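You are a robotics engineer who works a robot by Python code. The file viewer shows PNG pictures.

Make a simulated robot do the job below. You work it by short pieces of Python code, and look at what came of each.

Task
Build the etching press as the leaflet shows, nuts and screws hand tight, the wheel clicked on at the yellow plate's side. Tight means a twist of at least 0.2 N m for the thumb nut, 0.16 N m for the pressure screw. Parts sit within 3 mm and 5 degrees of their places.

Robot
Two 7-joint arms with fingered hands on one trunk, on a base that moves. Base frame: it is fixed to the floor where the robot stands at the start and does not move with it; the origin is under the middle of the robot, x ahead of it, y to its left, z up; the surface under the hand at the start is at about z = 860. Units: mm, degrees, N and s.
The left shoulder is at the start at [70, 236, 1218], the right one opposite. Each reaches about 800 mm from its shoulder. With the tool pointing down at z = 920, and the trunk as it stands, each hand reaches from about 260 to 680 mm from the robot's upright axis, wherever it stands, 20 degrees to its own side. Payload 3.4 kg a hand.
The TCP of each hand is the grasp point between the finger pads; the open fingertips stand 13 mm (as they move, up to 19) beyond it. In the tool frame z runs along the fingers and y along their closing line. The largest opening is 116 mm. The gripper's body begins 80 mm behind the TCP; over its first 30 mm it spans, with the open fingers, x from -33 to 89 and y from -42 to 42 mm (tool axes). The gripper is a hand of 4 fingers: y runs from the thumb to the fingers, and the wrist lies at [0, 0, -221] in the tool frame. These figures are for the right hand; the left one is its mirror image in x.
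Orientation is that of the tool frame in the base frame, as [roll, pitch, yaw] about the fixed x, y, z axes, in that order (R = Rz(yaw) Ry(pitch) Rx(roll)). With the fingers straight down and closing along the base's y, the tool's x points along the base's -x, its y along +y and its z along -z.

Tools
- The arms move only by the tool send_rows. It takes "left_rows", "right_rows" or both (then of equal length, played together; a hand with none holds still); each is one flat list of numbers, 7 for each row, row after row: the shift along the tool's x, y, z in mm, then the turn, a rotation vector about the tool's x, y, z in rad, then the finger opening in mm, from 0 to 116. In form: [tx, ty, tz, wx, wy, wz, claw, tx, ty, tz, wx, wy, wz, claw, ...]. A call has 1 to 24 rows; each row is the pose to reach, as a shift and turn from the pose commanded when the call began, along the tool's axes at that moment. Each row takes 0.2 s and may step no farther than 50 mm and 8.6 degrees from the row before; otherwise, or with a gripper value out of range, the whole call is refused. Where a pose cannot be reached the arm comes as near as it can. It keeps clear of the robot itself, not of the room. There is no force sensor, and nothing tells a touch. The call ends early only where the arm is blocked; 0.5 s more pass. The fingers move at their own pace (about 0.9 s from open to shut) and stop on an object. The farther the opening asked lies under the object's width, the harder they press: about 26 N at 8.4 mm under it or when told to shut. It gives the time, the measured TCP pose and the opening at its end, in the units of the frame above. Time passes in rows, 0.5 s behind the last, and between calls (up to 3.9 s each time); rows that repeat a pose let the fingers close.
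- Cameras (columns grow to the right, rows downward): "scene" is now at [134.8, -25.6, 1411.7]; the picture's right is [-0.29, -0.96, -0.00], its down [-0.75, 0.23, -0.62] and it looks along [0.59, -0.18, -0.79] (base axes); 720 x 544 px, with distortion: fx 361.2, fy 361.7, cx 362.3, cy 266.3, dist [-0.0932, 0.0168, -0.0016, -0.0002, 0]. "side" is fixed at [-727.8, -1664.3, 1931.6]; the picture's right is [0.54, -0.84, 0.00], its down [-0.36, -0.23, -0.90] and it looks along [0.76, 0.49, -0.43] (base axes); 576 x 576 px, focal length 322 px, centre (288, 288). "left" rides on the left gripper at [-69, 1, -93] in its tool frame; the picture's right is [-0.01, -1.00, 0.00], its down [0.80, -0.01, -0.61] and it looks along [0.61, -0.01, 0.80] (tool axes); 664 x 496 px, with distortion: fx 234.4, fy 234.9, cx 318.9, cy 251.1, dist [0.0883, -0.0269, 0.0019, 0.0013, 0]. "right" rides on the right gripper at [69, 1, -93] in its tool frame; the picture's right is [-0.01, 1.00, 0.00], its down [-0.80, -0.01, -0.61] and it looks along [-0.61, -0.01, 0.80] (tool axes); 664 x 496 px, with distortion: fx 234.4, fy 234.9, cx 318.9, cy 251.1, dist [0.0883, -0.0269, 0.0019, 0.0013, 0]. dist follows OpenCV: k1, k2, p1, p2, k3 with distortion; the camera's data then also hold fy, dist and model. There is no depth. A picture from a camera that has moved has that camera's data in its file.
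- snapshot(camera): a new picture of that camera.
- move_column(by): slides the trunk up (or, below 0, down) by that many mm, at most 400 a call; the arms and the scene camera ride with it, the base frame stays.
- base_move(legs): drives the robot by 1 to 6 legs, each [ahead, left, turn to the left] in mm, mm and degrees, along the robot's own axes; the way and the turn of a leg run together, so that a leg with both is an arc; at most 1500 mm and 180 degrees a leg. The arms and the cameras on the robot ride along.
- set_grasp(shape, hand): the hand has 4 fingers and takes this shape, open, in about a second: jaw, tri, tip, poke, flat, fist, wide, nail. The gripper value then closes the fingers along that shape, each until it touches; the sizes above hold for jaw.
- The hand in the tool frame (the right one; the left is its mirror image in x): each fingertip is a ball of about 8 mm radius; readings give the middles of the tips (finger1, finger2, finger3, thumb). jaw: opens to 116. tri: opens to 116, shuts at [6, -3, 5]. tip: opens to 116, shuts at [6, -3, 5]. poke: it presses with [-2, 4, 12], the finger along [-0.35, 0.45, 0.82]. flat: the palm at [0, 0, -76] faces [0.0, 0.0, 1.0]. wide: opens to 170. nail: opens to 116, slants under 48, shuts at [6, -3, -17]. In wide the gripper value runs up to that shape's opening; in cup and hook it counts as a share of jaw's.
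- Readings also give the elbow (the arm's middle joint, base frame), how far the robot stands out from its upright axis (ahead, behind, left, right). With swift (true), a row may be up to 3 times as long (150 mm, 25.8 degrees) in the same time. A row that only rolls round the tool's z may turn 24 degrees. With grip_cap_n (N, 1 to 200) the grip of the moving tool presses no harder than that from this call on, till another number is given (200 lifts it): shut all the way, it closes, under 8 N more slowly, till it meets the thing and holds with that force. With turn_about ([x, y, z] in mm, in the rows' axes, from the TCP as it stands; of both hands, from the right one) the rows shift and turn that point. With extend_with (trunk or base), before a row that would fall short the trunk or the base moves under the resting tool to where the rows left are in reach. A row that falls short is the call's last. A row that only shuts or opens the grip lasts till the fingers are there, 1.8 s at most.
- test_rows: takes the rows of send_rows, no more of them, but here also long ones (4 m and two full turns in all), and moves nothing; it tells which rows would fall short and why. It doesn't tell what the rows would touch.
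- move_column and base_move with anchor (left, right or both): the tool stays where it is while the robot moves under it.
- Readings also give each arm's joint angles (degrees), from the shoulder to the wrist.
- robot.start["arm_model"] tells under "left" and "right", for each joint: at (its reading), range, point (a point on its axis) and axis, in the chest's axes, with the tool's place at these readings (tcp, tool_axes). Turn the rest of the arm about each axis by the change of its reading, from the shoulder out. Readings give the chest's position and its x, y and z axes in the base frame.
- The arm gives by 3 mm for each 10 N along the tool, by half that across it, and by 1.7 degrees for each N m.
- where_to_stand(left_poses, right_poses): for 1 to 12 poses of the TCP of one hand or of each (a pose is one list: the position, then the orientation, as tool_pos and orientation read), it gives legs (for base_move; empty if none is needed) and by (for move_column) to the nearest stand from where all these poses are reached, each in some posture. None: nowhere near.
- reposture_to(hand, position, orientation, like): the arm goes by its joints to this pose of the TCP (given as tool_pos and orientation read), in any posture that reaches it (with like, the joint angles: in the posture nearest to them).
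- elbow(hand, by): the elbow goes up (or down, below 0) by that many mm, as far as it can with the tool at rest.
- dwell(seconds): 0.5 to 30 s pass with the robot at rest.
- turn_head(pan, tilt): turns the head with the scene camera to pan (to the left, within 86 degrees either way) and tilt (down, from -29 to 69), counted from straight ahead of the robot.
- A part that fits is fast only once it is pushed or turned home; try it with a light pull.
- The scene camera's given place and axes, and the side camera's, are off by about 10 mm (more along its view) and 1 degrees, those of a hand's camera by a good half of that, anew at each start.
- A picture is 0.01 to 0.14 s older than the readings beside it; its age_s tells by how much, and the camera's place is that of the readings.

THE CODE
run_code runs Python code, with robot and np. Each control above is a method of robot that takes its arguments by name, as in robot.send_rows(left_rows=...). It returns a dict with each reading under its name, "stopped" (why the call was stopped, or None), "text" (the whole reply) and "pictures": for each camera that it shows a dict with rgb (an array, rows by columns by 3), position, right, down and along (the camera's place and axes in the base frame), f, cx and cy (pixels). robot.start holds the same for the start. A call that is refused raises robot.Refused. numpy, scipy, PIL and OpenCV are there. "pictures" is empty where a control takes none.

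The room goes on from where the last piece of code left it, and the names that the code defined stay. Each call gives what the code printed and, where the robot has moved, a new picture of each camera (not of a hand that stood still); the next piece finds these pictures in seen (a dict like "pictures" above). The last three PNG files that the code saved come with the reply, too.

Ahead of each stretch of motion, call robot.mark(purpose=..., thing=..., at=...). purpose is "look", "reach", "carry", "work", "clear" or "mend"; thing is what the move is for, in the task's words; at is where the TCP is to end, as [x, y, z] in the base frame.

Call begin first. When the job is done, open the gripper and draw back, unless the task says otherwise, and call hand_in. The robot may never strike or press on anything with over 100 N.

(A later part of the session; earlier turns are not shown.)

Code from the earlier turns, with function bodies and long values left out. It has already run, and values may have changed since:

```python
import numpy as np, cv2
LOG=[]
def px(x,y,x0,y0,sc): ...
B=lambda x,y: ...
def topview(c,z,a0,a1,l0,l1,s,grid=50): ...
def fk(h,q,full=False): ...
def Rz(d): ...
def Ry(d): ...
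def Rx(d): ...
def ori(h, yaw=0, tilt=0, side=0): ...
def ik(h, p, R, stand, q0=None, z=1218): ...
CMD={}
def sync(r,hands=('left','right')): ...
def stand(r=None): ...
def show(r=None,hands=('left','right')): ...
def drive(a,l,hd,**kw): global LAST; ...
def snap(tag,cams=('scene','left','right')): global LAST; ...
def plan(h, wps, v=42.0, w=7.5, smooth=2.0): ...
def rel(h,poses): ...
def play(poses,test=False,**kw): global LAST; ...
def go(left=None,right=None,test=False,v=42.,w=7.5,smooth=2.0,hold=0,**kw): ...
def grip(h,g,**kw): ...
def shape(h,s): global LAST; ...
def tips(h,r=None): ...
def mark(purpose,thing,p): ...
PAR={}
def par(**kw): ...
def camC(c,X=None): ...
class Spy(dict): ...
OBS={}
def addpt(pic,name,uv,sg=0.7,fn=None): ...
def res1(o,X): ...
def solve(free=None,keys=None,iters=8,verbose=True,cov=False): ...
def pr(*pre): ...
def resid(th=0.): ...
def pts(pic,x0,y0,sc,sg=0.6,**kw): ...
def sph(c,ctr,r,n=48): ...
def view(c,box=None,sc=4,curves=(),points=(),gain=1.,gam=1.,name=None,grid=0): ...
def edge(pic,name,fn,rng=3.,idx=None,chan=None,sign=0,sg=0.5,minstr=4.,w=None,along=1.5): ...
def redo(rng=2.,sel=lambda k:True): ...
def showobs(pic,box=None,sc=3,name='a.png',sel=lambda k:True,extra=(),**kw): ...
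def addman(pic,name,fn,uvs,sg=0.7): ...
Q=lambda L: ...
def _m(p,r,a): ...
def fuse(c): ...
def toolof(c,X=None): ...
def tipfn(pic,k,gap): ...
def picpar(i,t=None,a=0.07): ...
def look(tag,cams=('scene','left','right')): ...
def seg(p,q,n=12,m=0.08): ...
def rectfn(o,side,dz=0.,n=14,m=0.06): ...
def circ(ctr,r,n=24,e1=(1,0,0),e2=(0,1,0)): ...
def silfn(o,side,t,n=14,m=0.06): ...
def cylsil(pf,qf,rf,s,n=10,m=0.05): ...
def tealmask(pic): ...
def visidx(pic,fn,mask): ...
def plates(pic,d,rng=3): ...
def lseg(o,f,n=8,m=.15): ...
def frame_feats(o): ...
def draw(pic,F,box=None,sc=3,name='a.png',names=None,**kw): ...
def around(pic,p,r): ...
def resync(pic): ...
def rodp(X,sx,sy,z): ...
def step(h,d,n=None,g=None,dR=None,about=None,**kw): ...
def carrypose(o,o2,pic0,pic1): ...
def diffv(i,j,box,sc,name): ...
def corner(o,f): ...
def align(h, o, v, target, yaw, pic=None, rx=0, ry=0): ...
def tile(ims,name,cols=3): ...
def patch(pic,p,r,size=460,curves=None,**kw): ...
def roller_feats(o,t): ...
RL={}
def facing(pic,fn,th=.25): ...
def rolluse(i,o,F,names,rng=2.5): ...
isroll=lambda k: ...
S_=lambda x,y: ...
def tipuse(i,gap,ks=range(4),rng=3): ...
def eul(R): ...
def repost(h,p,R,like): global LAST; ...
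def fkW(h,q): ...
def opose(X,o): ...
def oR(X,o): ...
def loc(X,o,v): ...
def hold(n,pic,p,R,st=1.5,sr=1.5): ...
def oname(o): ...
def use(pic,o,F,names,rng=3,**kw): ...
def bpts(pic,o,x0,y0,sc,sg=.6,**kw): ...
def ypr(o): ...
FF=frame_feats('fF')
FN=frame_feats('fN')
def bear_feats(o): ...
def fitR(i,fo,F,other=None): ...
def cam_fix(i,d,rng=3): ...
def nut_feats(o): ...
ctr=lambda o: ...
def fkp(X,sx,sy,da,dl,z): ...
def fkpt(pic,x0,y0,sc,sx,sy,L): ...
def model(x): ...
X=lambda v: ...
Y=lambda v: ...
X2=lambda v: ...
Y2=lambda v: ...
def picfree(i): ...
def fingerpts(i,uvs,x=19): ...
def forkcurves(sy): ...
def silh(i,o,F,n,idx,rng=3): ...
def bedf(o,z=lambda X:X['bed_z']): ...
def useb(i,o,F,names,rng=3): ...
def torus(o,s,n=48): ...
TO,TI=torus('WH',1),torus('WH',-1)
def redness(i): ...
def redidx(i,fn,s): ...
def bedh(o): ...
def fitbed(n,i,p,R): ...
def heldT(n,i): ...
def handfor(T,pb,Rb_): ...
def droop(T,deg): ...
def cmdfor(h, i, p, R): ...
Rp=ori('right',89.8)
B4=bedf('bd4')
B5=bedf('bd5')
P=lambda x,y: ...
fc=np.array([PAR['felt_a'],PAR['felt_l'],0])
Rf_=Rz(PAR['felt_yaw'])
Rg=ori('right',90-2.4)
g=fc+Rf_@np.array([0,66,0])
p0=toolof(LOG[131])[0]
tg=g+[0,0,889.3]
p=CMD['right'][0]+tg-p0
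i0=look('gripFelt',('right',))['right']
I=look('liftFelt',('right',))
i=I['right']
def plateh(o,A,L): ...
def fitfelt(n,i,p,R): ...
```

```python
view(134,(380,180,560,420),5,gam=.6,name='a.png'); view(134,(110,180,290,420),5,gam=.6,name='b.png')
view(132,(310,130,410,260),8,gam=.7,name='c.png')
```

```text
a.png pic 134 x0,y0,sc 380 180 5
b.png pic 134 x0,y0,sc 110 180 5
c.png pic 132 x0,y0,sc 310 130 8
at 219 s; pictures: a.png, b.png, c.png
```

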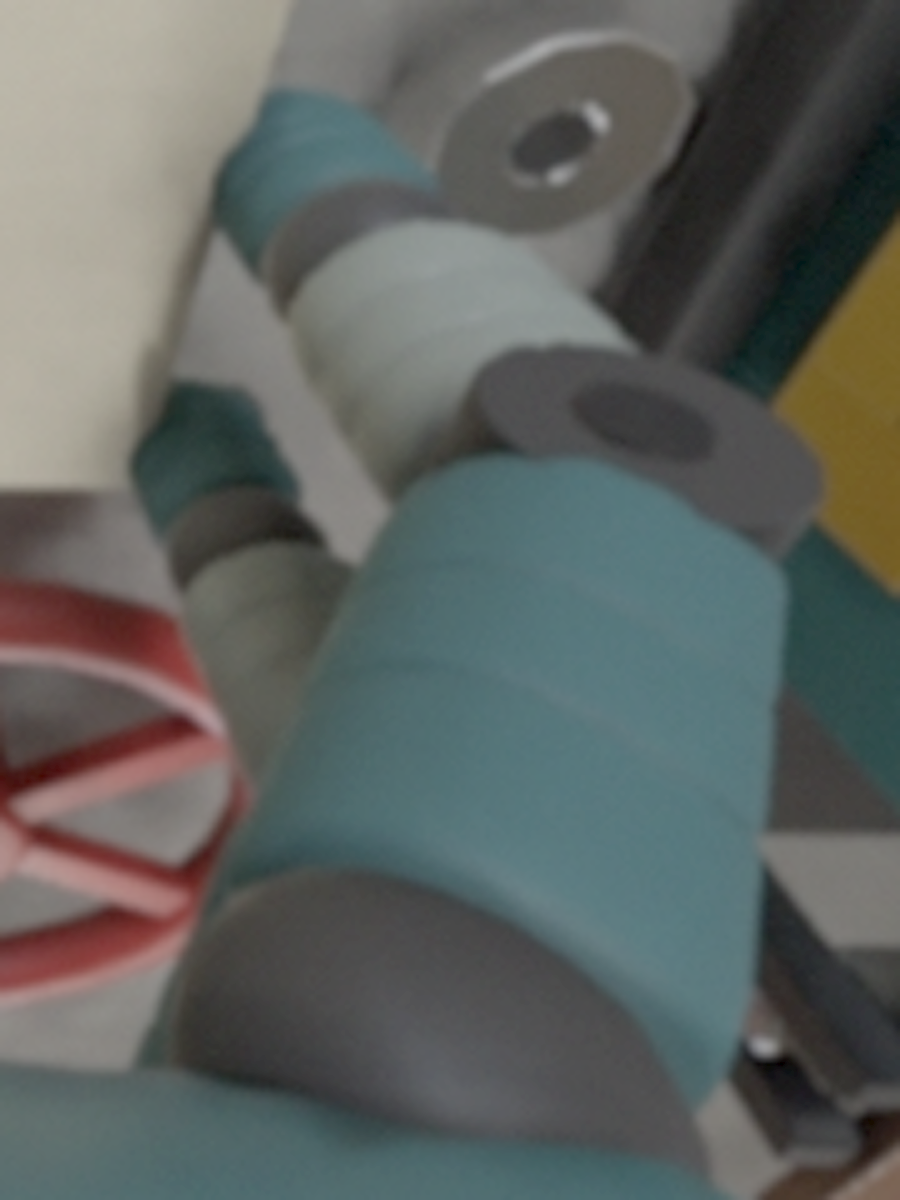

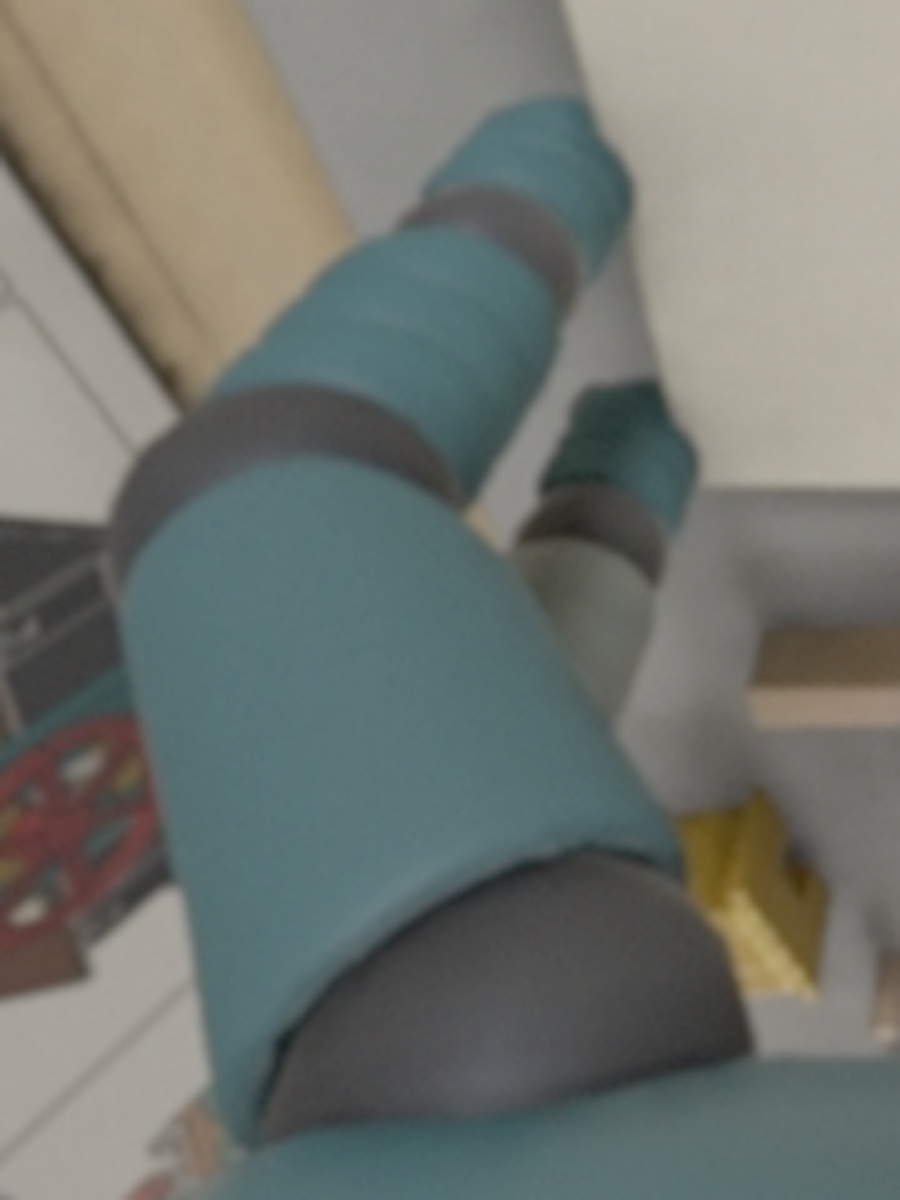

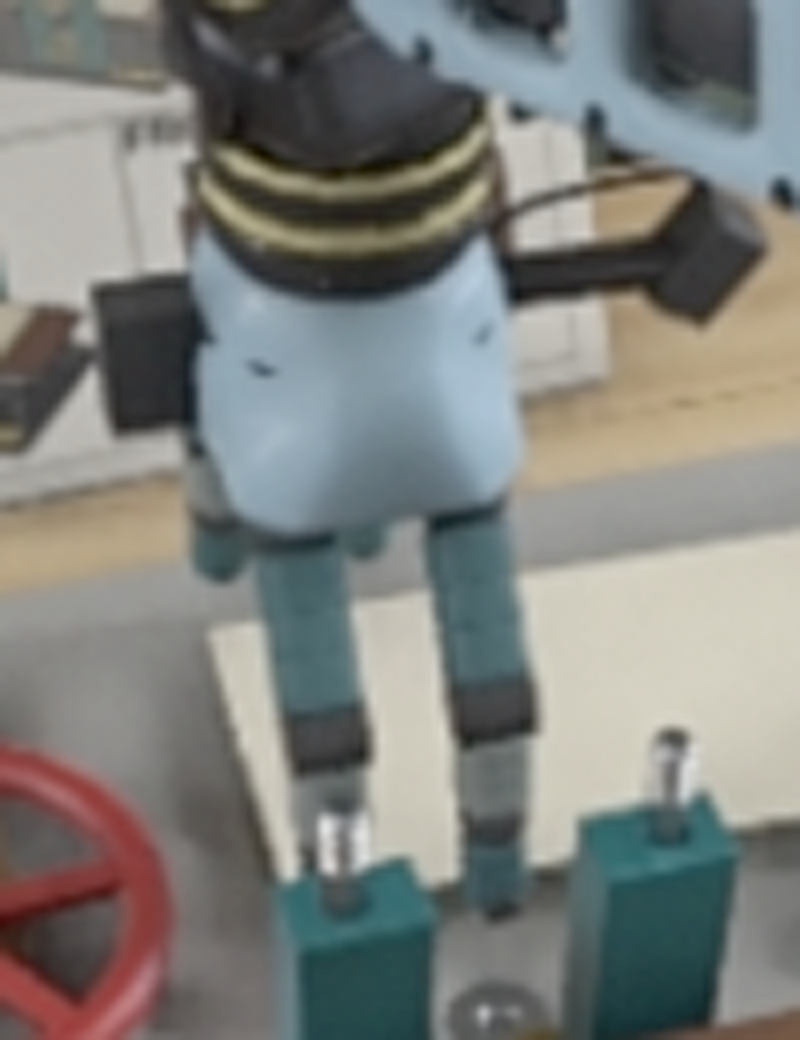

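```python
mark('carry','felt',g+[0,6,889])
p=CMD['right'][0]+[0,0,-13.7]
go(right=[(p,Rg,92,8)]); grip('right',103)
p2=p+Rf_@np.array([0,6.1,-0.3])
play({'right':[(p2,Rg,103),(p2,Rg,103),(p2,Rg,92)]}); show(hands=('right',)); print(tips('right').round(1))
mark('carry','felt',[550,73,951])
step('right',[0,0,14],v=7); show(hands=('right',)); print(tips('right').round(1))
I=look('liftFelt2',('right',)); i=I['right']
fitfelt('f3',i,np.array([747.5,-73.1,900.3]),Rf_)
showobs(i,(120,0,540,340),2,'a.png',gam=.8)
```

```text
right pos [749.8   0.6 890.3] z [ 0.  0. -1.] y [-1.    0.04  0.  ] gap 94.9 | vs cmd [-0.8 -0.4  0.9] [ 0.1 -0.  -0.1] q [86, 11, -99, 38, -85, 80, 29]
t 223.4 stand [121.8 149.9   0.1] chest z 1186.0 stopped None
[[695.1 -16.  885.5]
 [696.3  21.8 885.1]
 [804.6  17.1 885.6]
 [802.6 -19.3 885.7]]
right pos [750.9   0.8 903.7] z [-0.  0. -1.] y [-1.    0.04  0.  ] gap 94.5 | vs cmd [ 0.3 -0.3  0.3] [0.  0.  0.1] q [87, 11, -99, 39, -85, 82, 30]
t 224.8 stand [121.8 149.9   0.1] chest z 1186.0 stopped None
[[696.3 -16.  898.9]
 [697.3  21.8 898.5]
 [805.6  17.4 899. ]
 [803.8 -19.  899.1]]
liftFelt2 {'right': 135}
rms px 0.142 n 6
centre [748.  -71.1 900.4] ypr [-2.17 -0.12  0.01] in tool [71.6  0.1  2.8]
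a.png pic 135 x0,y0,sc 120 0 2
at 225 s; pictures: scene, right, side, a.png
```

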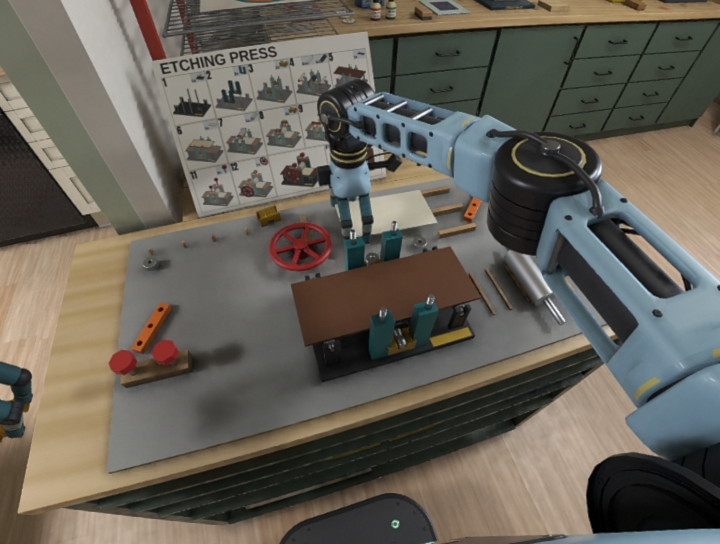

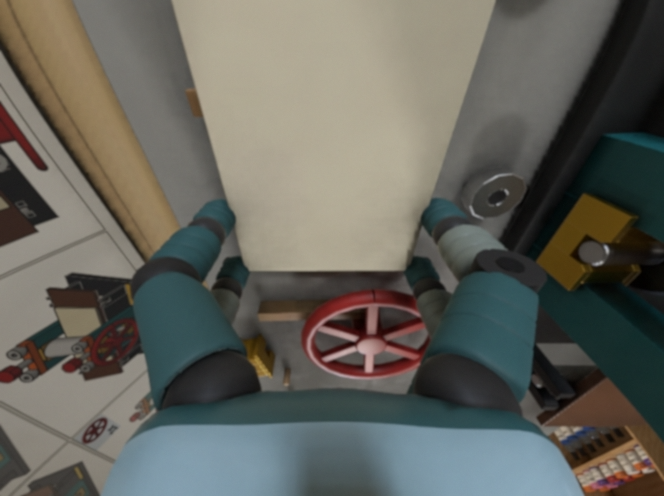

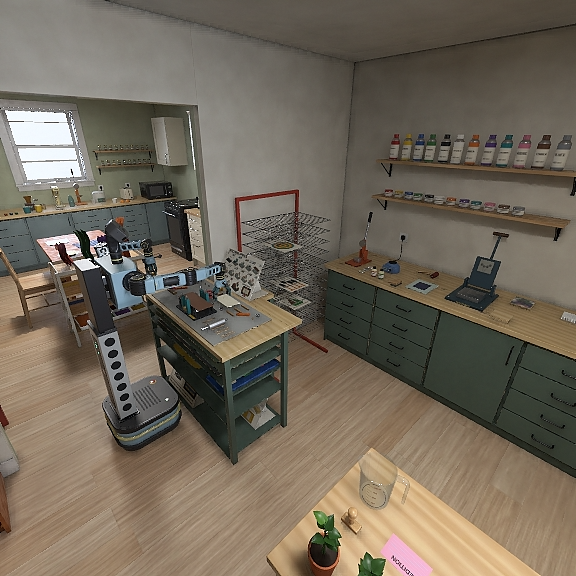

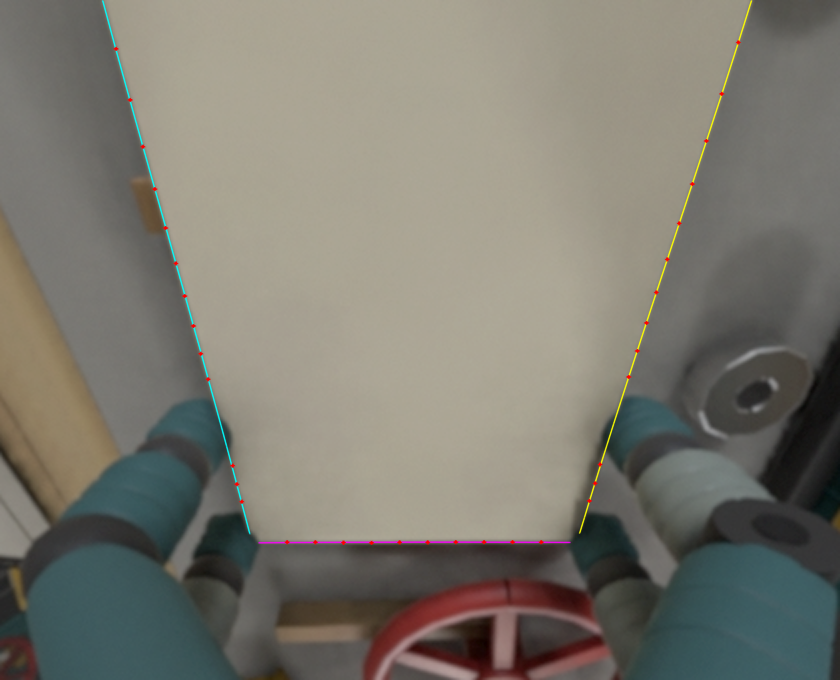

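```python
T=heldT('f3',135)
def feltpose(p,yaw,lean): return cmdfor('right',135,*handfor(T,p,Rx(-lean)@Rz(yaw)))
print((Rx(-3.5)@np.array([0,-90,0])))
wp=[feltpose(p,y,le)+(92,v) for p,y,le,v in [((738,-60,985),-2,0,35),((690,-35,1033),-1,1,35),((570,8,1035),-.2,3,35),((550,12,1010),-.2,3.5,30),((550,10,966),-.2,3.5,25)]]
for w in wp: print(w[0].round(1),w[1][:,2].round(3))
go(right=wp); show(hands=('right',)); print(tips('right').round(1))
I=look('hoverFelt',('right','scene')); i=I['right']; p,R=toolof(LOG[i])
draw(i,{**{'N'+k:v for k,v in FN.items() if k[-1]=='L'},**{'F'+k:v for k,v in FF.items() if k[-1]=='L'},**{'b'+k:v for k,v in B5.items()}},None,2,'a.png',gam=.8)
```

```text
[  0.   -89.83   5.49]
[740.4  12.2 988. ] [-0. -0. -1.]
[ 691.1   37.3 1034.8] [-0.   -0.02 -1.  ]
[ 570.1   80.3 1034.2] [-0.   -0.05 -1.  ]
[ 550.1   84.3 1008.6] [-0.   -0.06 -1.  ]
[550.1  82.3 964.6] [-0.   -0.06 -1.  ]
right pos [548.4  81.2 964.8] z [ 0.   -0.06 -1.  ] y [-1.    0.01 -0.  ] gap 96.2 | vs cmd [-1.8 -1.1  0.2] [ 0.01 -0.19 -0.16] q [99, 28, -100, 106, -84, 86, 77]
t 228.3 stand [121.8 149.9   0.1] chest z 1187.7 stopped None
[[493.9  62.8 961.9]
 [493.6  99.9 958.1]
 [602.6  99.1 959.1]
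 [601.8  62.8 961.4]]
hoverFelt {'right': 136, 'scene': 137}
a.png pic 136 x0,y0,sc 0 0 2
at 228 s; pictures: scene, right, side, a.png
```

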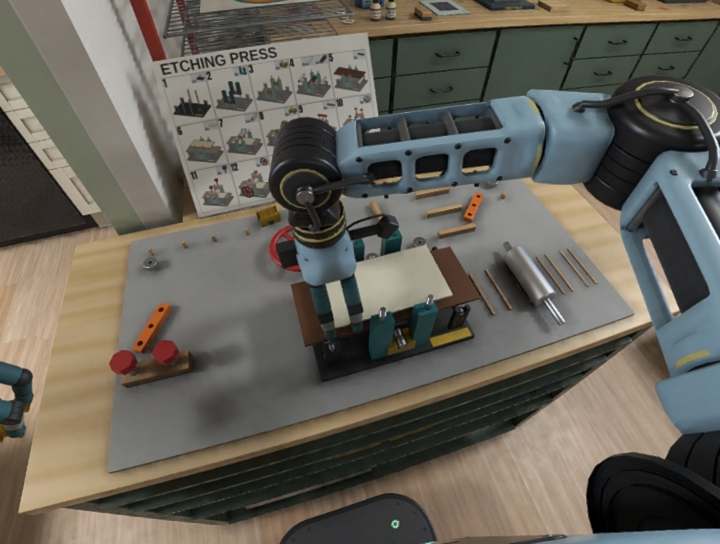

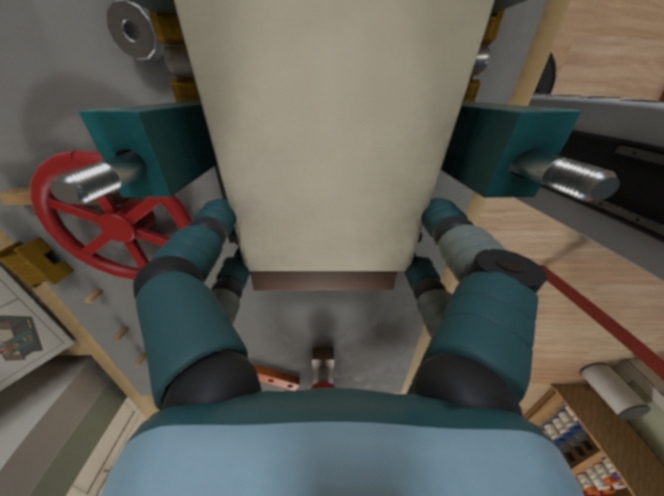

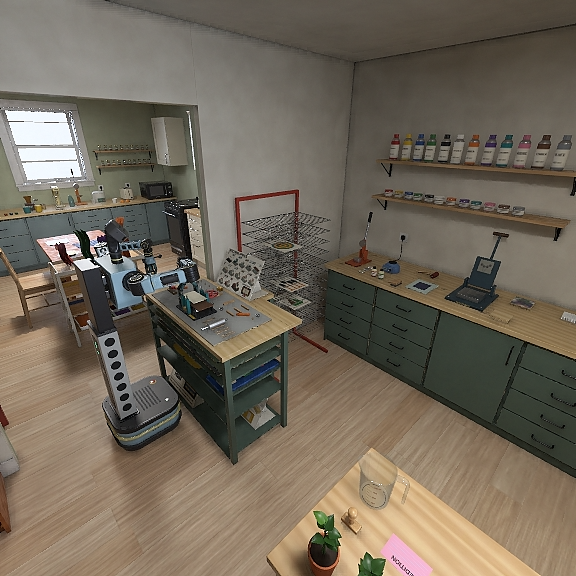

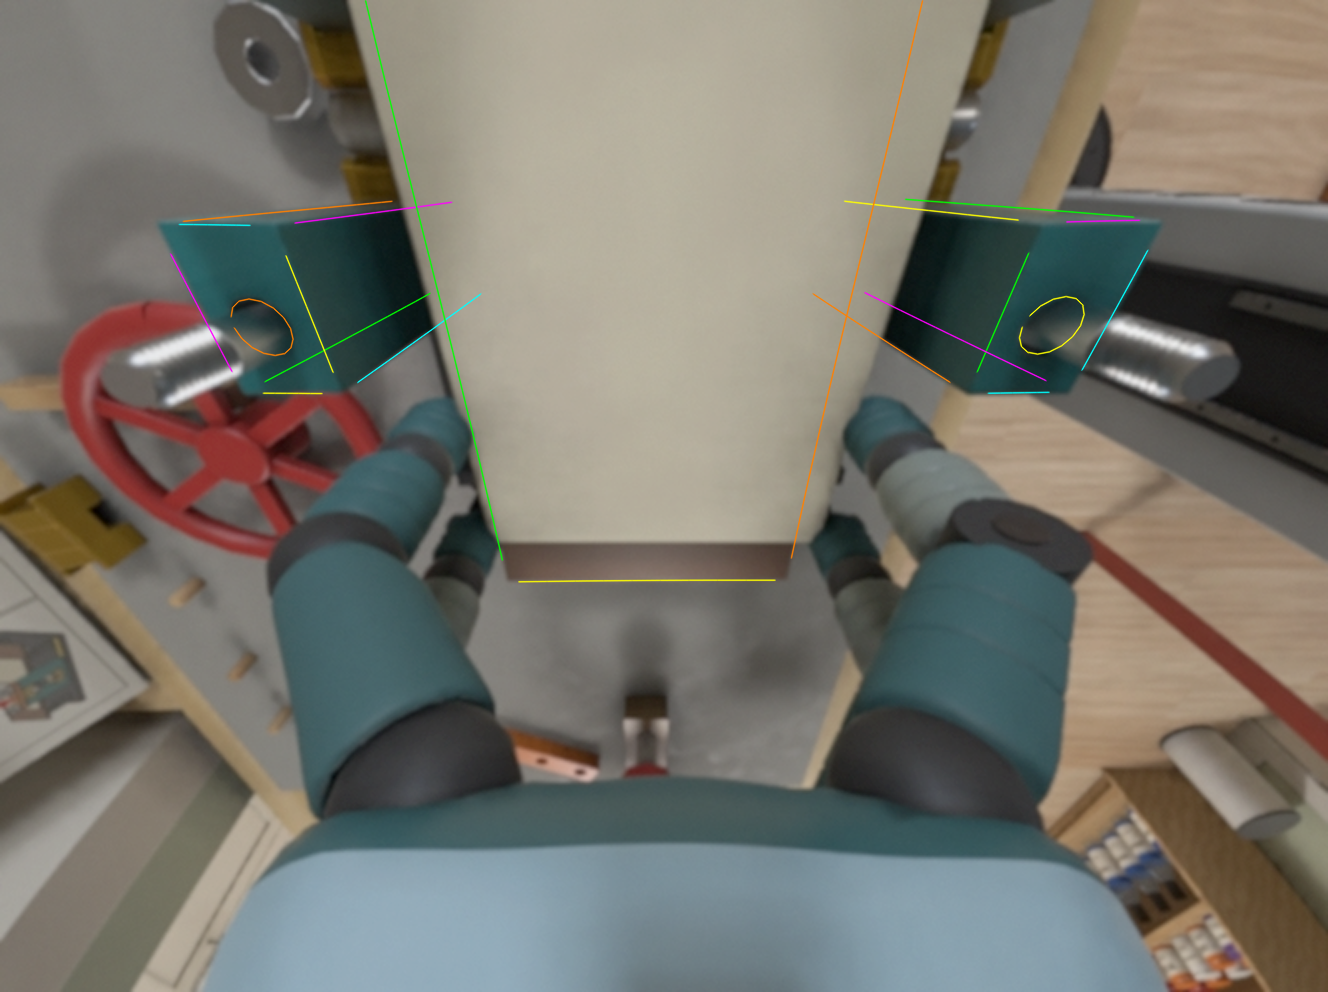

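```python
i=136
use(i,'fN',FN,'topOL topFL topNL vOFL',3); use(i,'fF',FF,'topOL topFL topNL vONL',3)
for n,fn in (('o',TO),('i',TI)): edge(i,'WH.'+n,fn,3,idx=redidx(i,fn,1),minstr=3)
solve(free=picfree(i)); p,R=toolof(LOG[i]); print(p)
fitfelt('f4',i,p+R@T[0],R@T[1]); T=heldT('f4',i)
ph,Rh=handfor(T,(550.0,1.1,954.5),Rx(-3.5)@Rz(-0.1)); print(ph); ph[2]=952.8
pc,Rc=cmdfor('right',i,ph,Rh)
go(right=[(pc+[0,3,3],Rc,92,6),(pc,Rc,92,3)]); show(hands=('right',)); print(tips('right').round(1))
i=look('inFelt',('right',))['right']
use(i,'fN',FN,'topOL topFL topNL vOFL',3); use(i,'fF',FF,'topOL topFL topNL vONL',3)
solve(free=picfree(i)); p,R=toolof(LOG[i]); print(p)
fitfelt('f5',i,p+R@T[0],R@T[1]); showobs(i,None,1.7,'a.png',gam=.8)
```

```text
rms px 1.082 n 6
[548.62  81.12 964.51]
rms px 0.301 n 6
centre [547.7   9.8 965.1] ypr [-0.6  -0.31 -3.06] in tool [71.3  0.4  3.8]
[550.34  72.45 953.38]
right pos [552.   73.4 952.7] z [-0.01 -0.07 -1.  ] y [-1.   -0.    0.01] gap 96.1 | vs cmd [ 0.2 -0.2 -0.2] [-0.05 -0.1   0.02] q [98, 29, -101, 105, -86, 85, 75]
t 230.1 stand [121.8 149.9   0.1] chest z 1187.7 stopped None
[[497.7  54.4 950.3]
 [497.   91.4 946.2]
 [606.   91.9 946.4]
 [605.6  55.6 949.1]]
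inFelt {'right': 138}
rms px 1.17 n 6
[551.03  73.19 953.31]
rms px 0.233 n 6
centre [550.8   1.5 954.8] ypr [ 0.27  0.22 -3.38] in tool [71.6  0.4  3.5]
a.png pic 138 x0,y0,sc 0 0 1.7
at 230 s; pictures: scene, right, side, a.png
```

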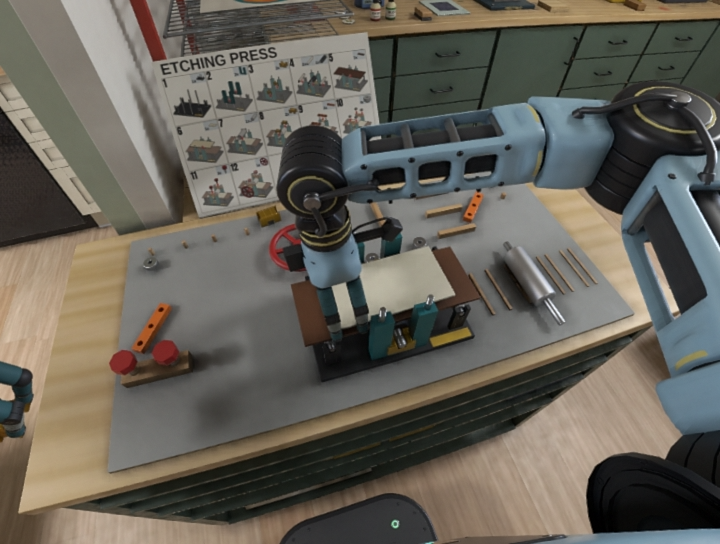

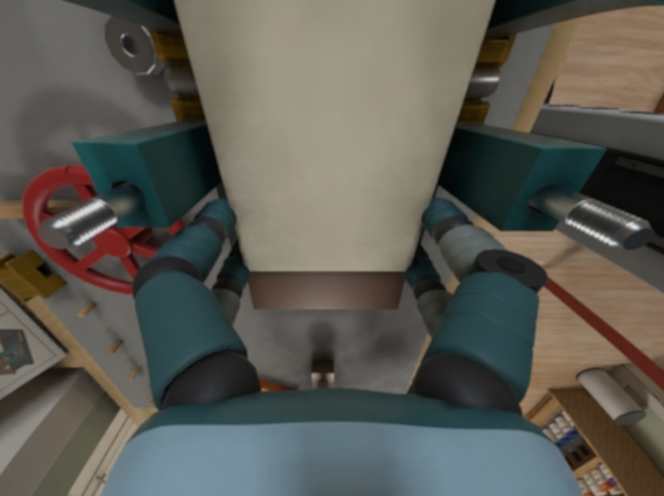

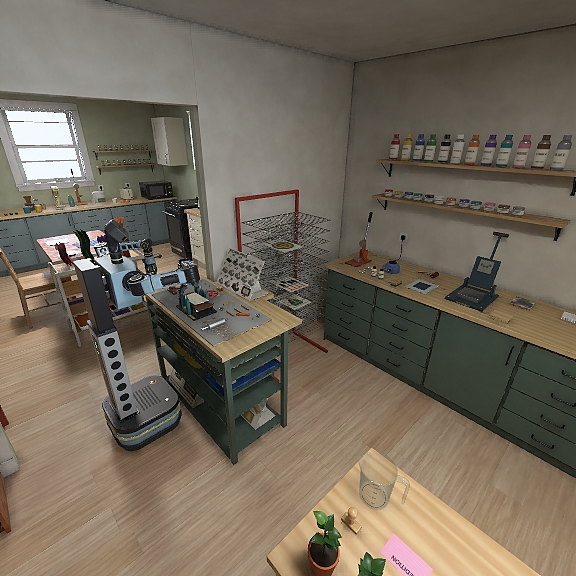

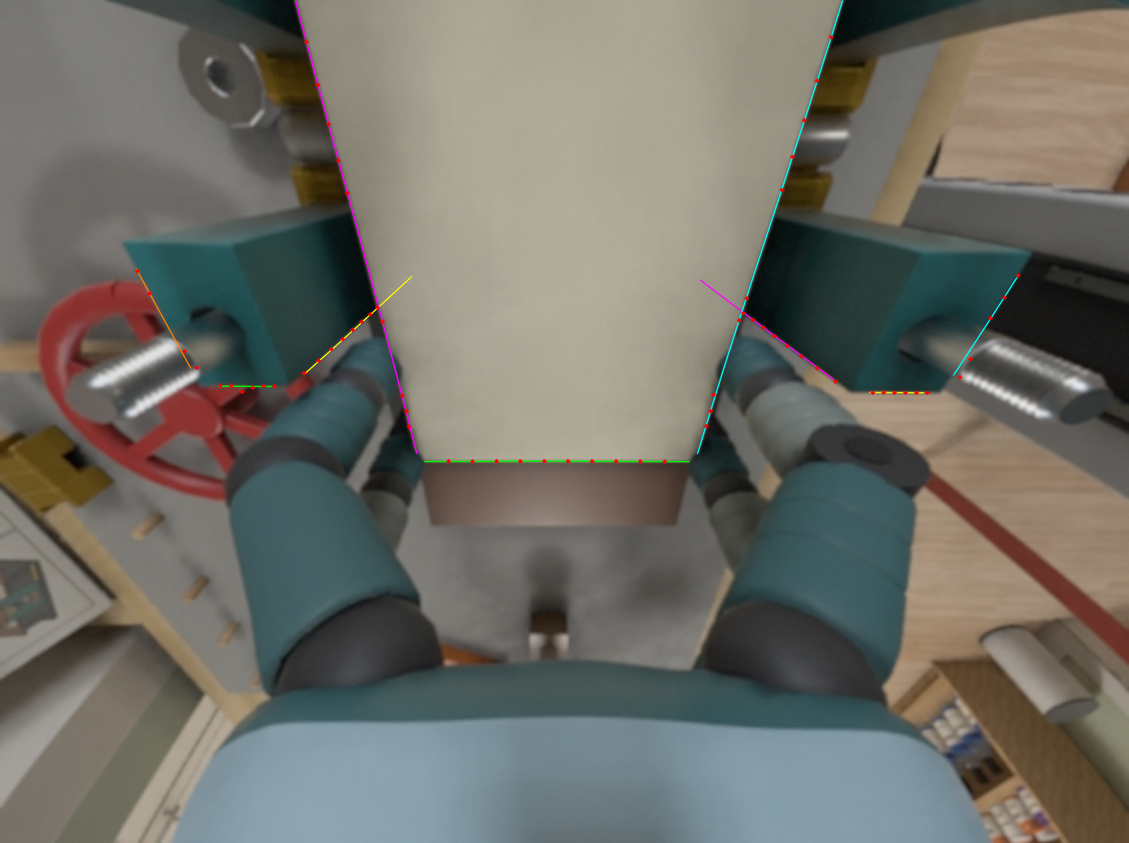

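```python
p,R,_=CMD['right']; p=p+[-0.8,-0.3,-0.3]
play({'right':[(p,R,92),(p,R,92)]})
mark('clear','felt',[550,85,985])
grip('right',106); show(hands=('right',))
I=look('relFelt',('right','scene')); i=I['right']
use(i,'fN',FN,'topOL topFL topNL vOFL',3); use(i,'fF',FF,'topOL topFL topNL vONL',3)
par(fl2_a=(550,3),fl2_l=(1,3),fl2_z=(942,2),fl2_yaw=(0,2)); FL2=plateh('fl2','felt_A','felt_L')
par(bd6_a=(550.9,3),bd6_l=(.2,5),bd6_z=(938.8,1),bd6_yaw=(-89.9,1)); B6=bedf('bd6')
for it in range(3):
    useb(i,'fl2',FL2,'NFL',4 if it==0 else 2); useb(i,'bd6',B6,'N',3)
    solve(free=lambda k:k.startswith(('p%d_'%i,'fl2_','bd6_')),verbose=it==2)
pr('fl2');pr('bd6'); showobs(i,None,1.7,'a.png',gam=.8,extra=[B6[k](PAR,None) for k in 'LR'])
```

```text
right pos [551.1  73.  952.5] z [-0.   -0.07 -1.  ] y [-1. -0.  0.] gap 104.9 | vs cmd [ 0.  -0.3 -0.1] [-0.05 -0.2   0.03] q [98, 29, -101, 106, -86, 85, 76]
t 232.6 stand [121.8 149.9   0.1] chest z 1187.7 stopped None
relFelt {'right': 139, 'scene': 140}
rms px 0.717 n 14
fl2 a=550.05(0.14) l=0.89(0.30) z=942.86(0.24) yaw=0.20(0.17)
bd6 a=550.90(3.00) l=0.37(1.13) z=938.81(0.98) yaw=-89.69(0.55)
a.png pic 139 x0,y0,sc 0 0 1.7
at 233 s; pictures: scene, right, side, a.png
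```

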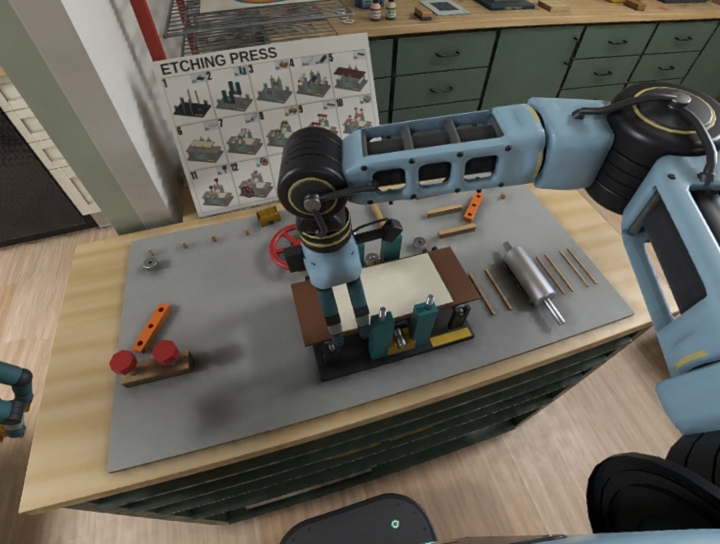

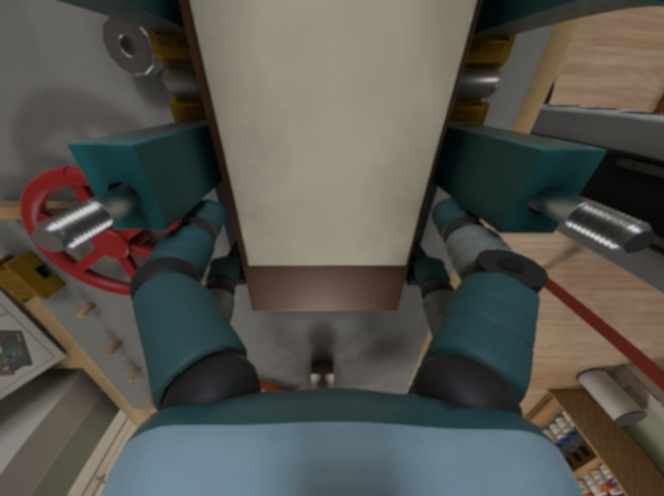

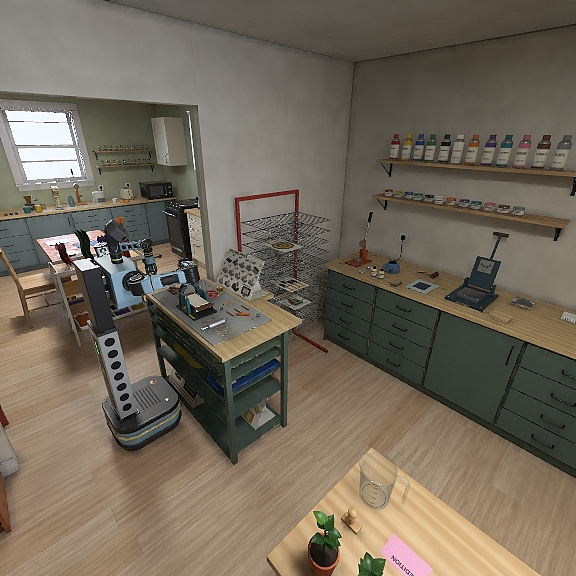

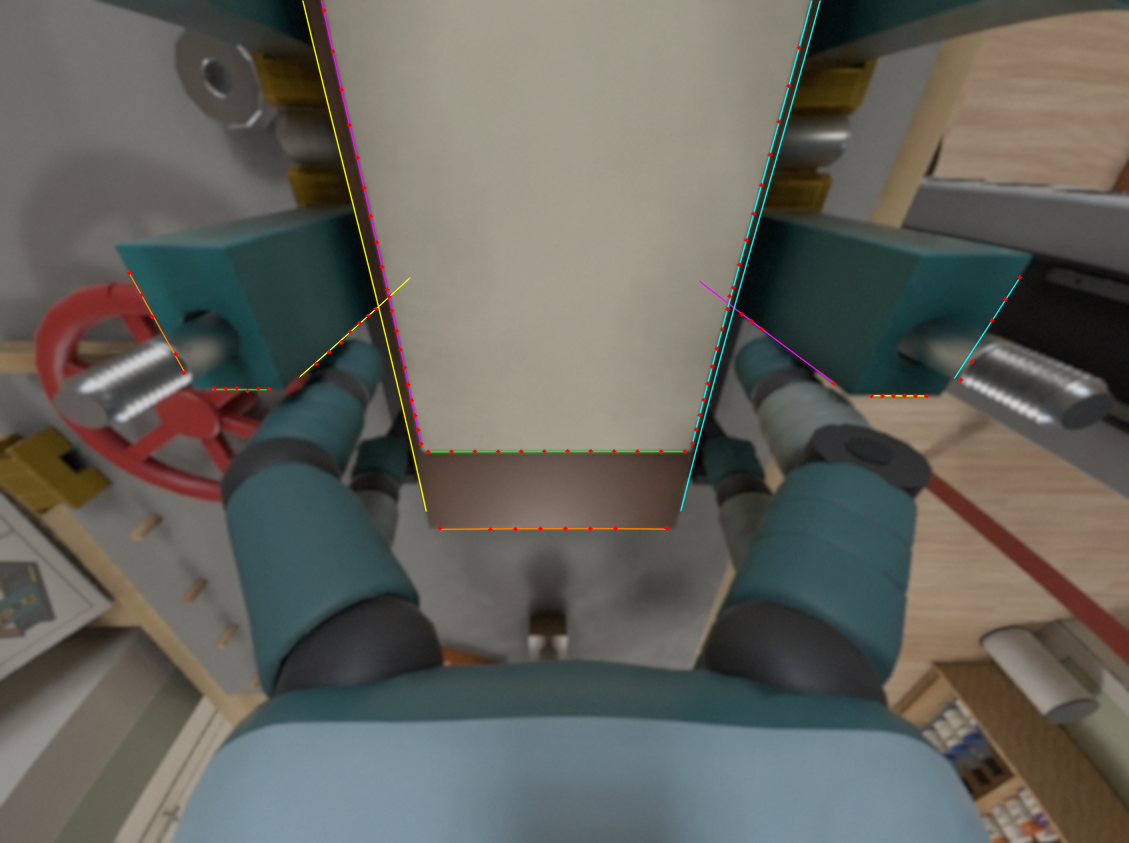

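```python
p,R,_=CMD['right']
rs=np.array([PAR['RS_a'],PAR['RS_l'],0]); Rr=ori('right',0.0)
mark('reach','top roller',rs+[0,0,885])
wp=[(p+[0,10,18],R,106,20),(np.array([550,84,1025.]),ori('right',88),70),(np.array([548,0,1042.]),ori('right',65),54),(np.array([541,-190,1025.]),ori('right',15),54),(rs+[0,0,975],Rr,54),(rs+[0,0,930],Rr,54,28)]
go(right=wp); show(hands=('right',))
I=look('overRS',('right','scene')); i=I['right']
rolluse(i,'RS',RL['RS'],'bodya bodyb eF'); plates(i,dict(mat='R'))
solve(free=picfree(i)); print(toolof(LOG[i])[0])
draw(i,RL['RS'],(230,0,440,340),3,'a.png',gam=.7)
j=I['scene']; draw(j,{**FL2,**{'b'+k:v for k,v in B6.items()}},(270,220,500,370),5,'b.png',gam=.8)
```

```text
right pos [ 537.9 -269.2  930.7] z [ 0.01  0.01 -1.  ] y [-0.    1.    0.01] gap 54.3 | vs cmd [-0.3 -1.1  0.7] [ 0.3 -0.3  0.2] q [96, 85, -103, 108, -92, 83, 112]
t 237.7 stand [121.8 149.9   0.1] chest z 1192.4 stopped None
overRS {'right': 141, 'scene': 142}
rms px 0.414 n 6
[ 538.5  -269.49  930.91]
a.png pic 141 x0,y0,sc 230 0 3
b.png pic 142 x0,y0,sc 270 220 5
at 238 s; pictures: scene, right, side, a.png, b.png
```

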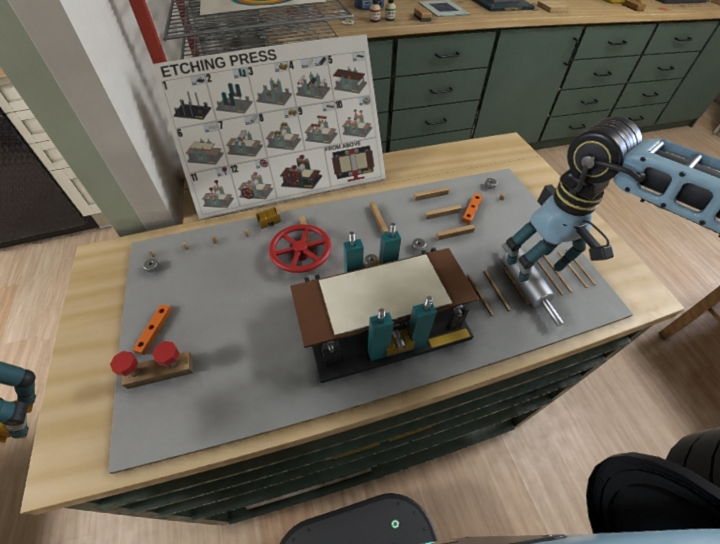

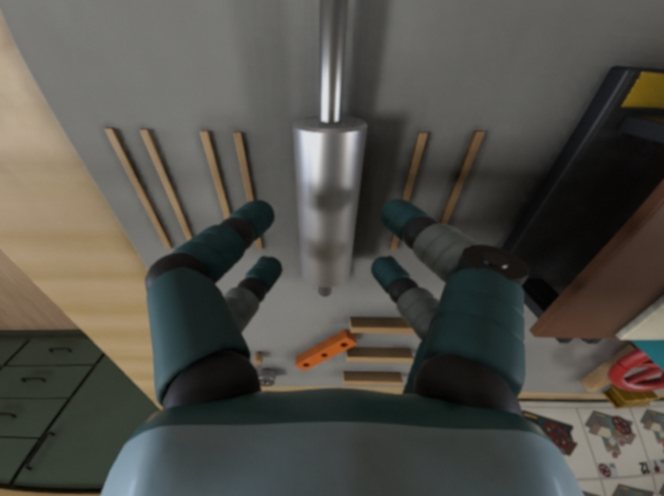

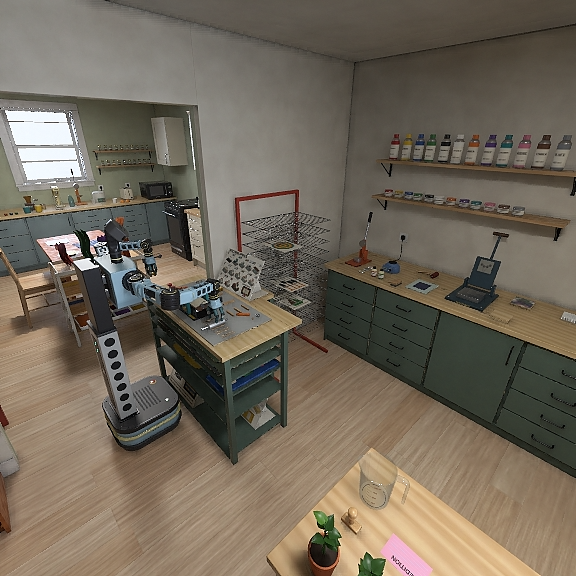

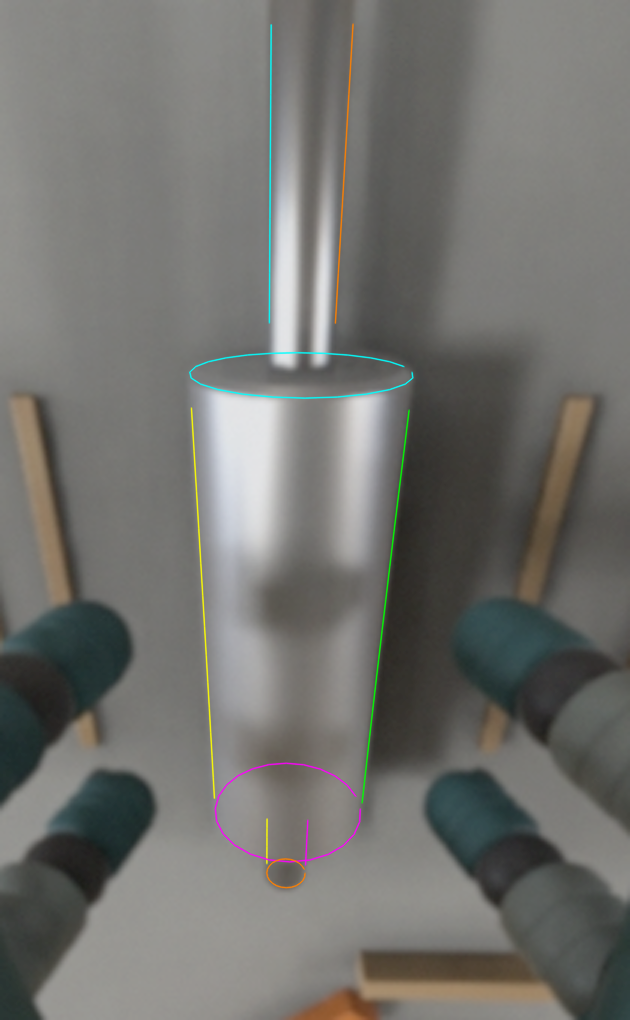

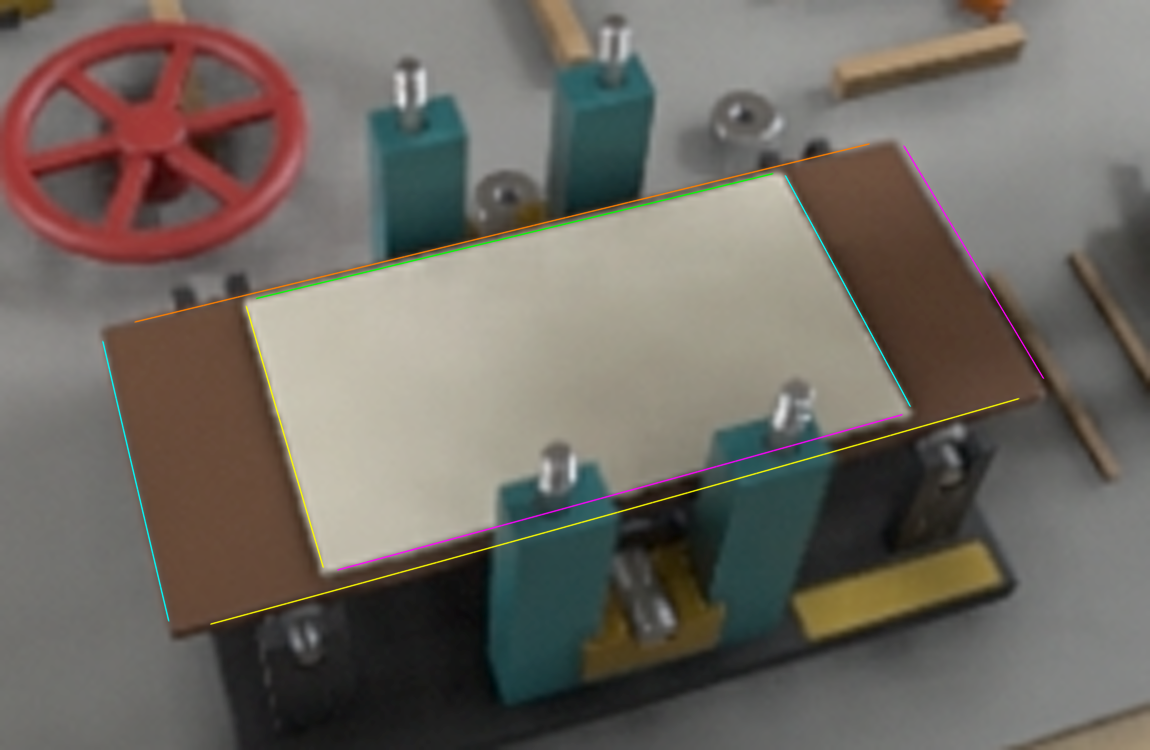

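```python
p0=toolof(LOG[141])[0]; tg=rs+[-1,0,885.2]; p=CMD['right'][0]+tg-p0
Rr=Rx(-0.3)@Ry(0.3)@ori('right',-0.3)
go(right=[(p,Rr,54,20)]); grip('right',0); show(hands=('right',)); print(tips('right').round(1))
mark('carry','top roller',[548.3,0.6,958.5])
step('right',[0,0,25],v=12); show(hands=('right',)); print(tips('right').round(1))
I=look('liftRS',('right',)); i=I['right']; p,R=toolof(LOG[i])
hold('s1',i,p+[1,0,4.3],Rz(-.2),2,2); GS=roller_feats(('s1',i),'rs')
for it in range(3):
    rolluse(i,'s1',GS,'bodya bodyb eF eN shNa shNb',3.5 if it==0 else 2); solve(free=lambda k:k.startswith('s1_'),verbose=it==2)
print(heldT('s1',i)[0],ypr(('s1',i))); pr('rs')
showobs(i,(250,0,420,370),3,'a.png',gam=.8)
```

```text
right pos [ 535.8 -268.8  883.2] z [-0. -0. -1.] y [ 0.01  1.   -0.  ] gap 32.5 | vs cmd [-1.1 -2.2 -1.1] [ 0.1 -0.3  0. ] q [90, 83, -106, 106, -94, 75, 114]
t 240.5 stand [121.8 149.9   0.1] chest z 1190.4 stopped None
[[ 517.3 -247.1  878.8]
 [ 554.9 -247.1  878.6]
 [ 554.9 -292.   879. ]
 [ 516.6 -292.5  878.8]]
right pos [ 537.9 -267.7  907.6] z [-0. -0. -1.] y [ 0.01  1.   -0.  ] gap 32.5 | vs cmd [ 1.  -1.1 -1.7] [ 0.2 -0.2  0. ] q [92, 84, -103, 107, -93, 80, 114]
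t 242.4 stand [121.8 149.9   0.1] chest z 1192.1 stopped None
[[ 519.5 -246.   903.3]
 [ 557.3 -247.7  904.1]
 [ 556.  -289.5  903.4]
 [ 518.4 -289.4  904.8]]
liftRS {'right': 143}
rms px 0.745 n 6
[-1.29 -0.1  -6.91] [-0.25 -2.5   0.04]
rs B=105.33(0.20) R=19.88(0.08) r=5.67(0.06) N=101.71(0.26) F=78.30(0.19)
a.png pic 143 x0,y0,sc 250 0 3
at 242 s; pictures: scene, right, side, a.png
```

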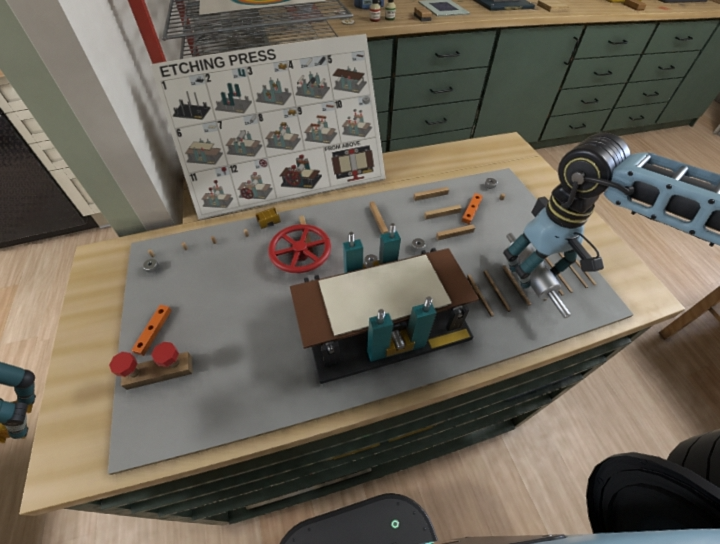

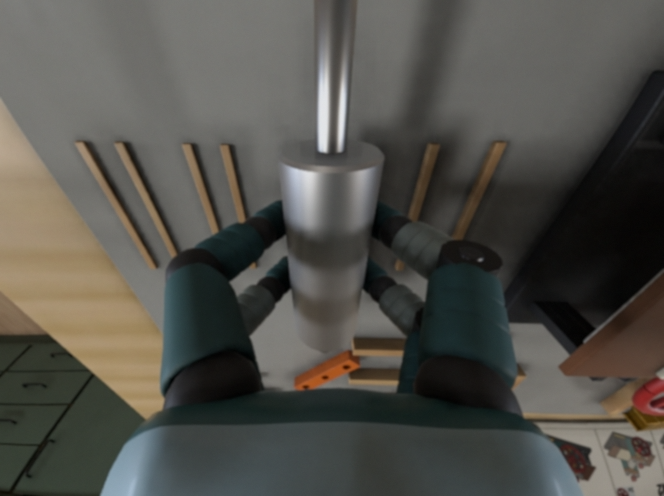

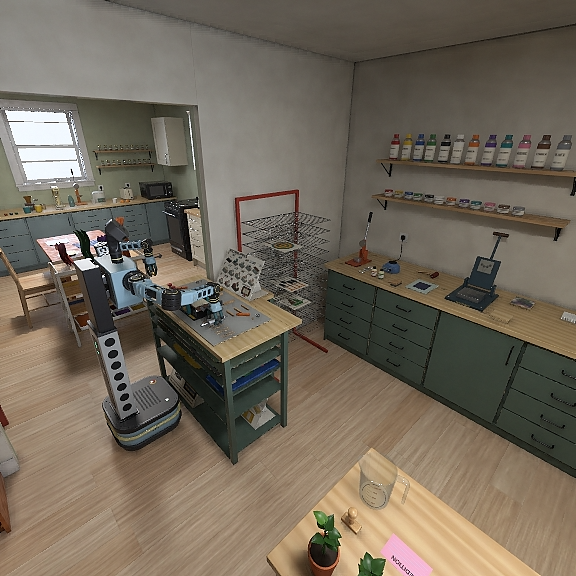

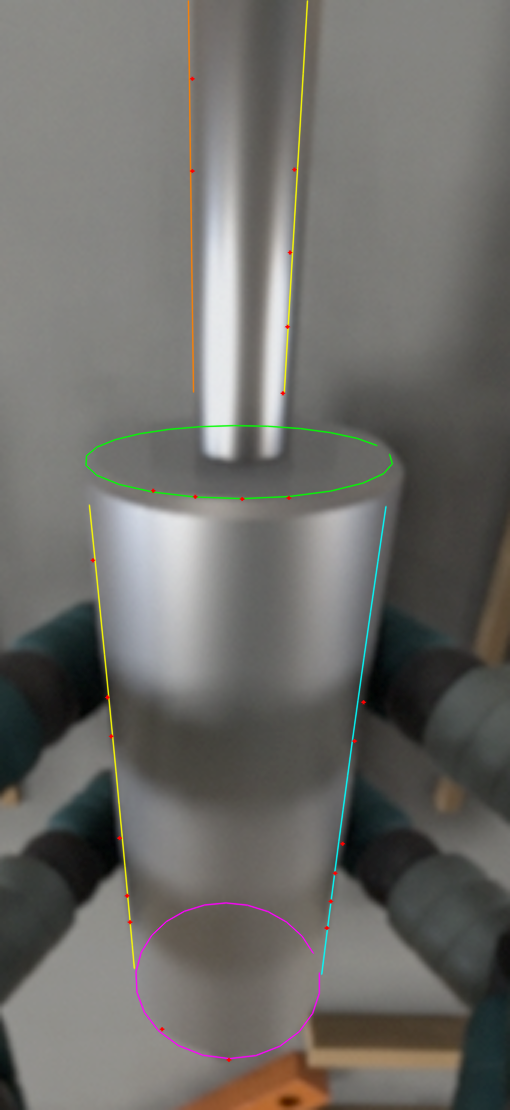

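```python
for k in [k for k in OBS if k[0]==143]: del OBS[k]
view(143,(270,120,400,190),8,gam=.8,name='a.png'); view(143,(280,295,380,365),8,gam=.8,name='b.png'); view(143,(300,0,380,60),8,gam=.8,name='c.png')
```

```text
a.png pic 143 x0,y0,sc 270 120 8
b.png pic 143 x0,y0,sc 280 295 8
c.png pic 143 x0,y0,sc 300 0 8
at 242 s; pictures: a.png, b.png, c.png
```

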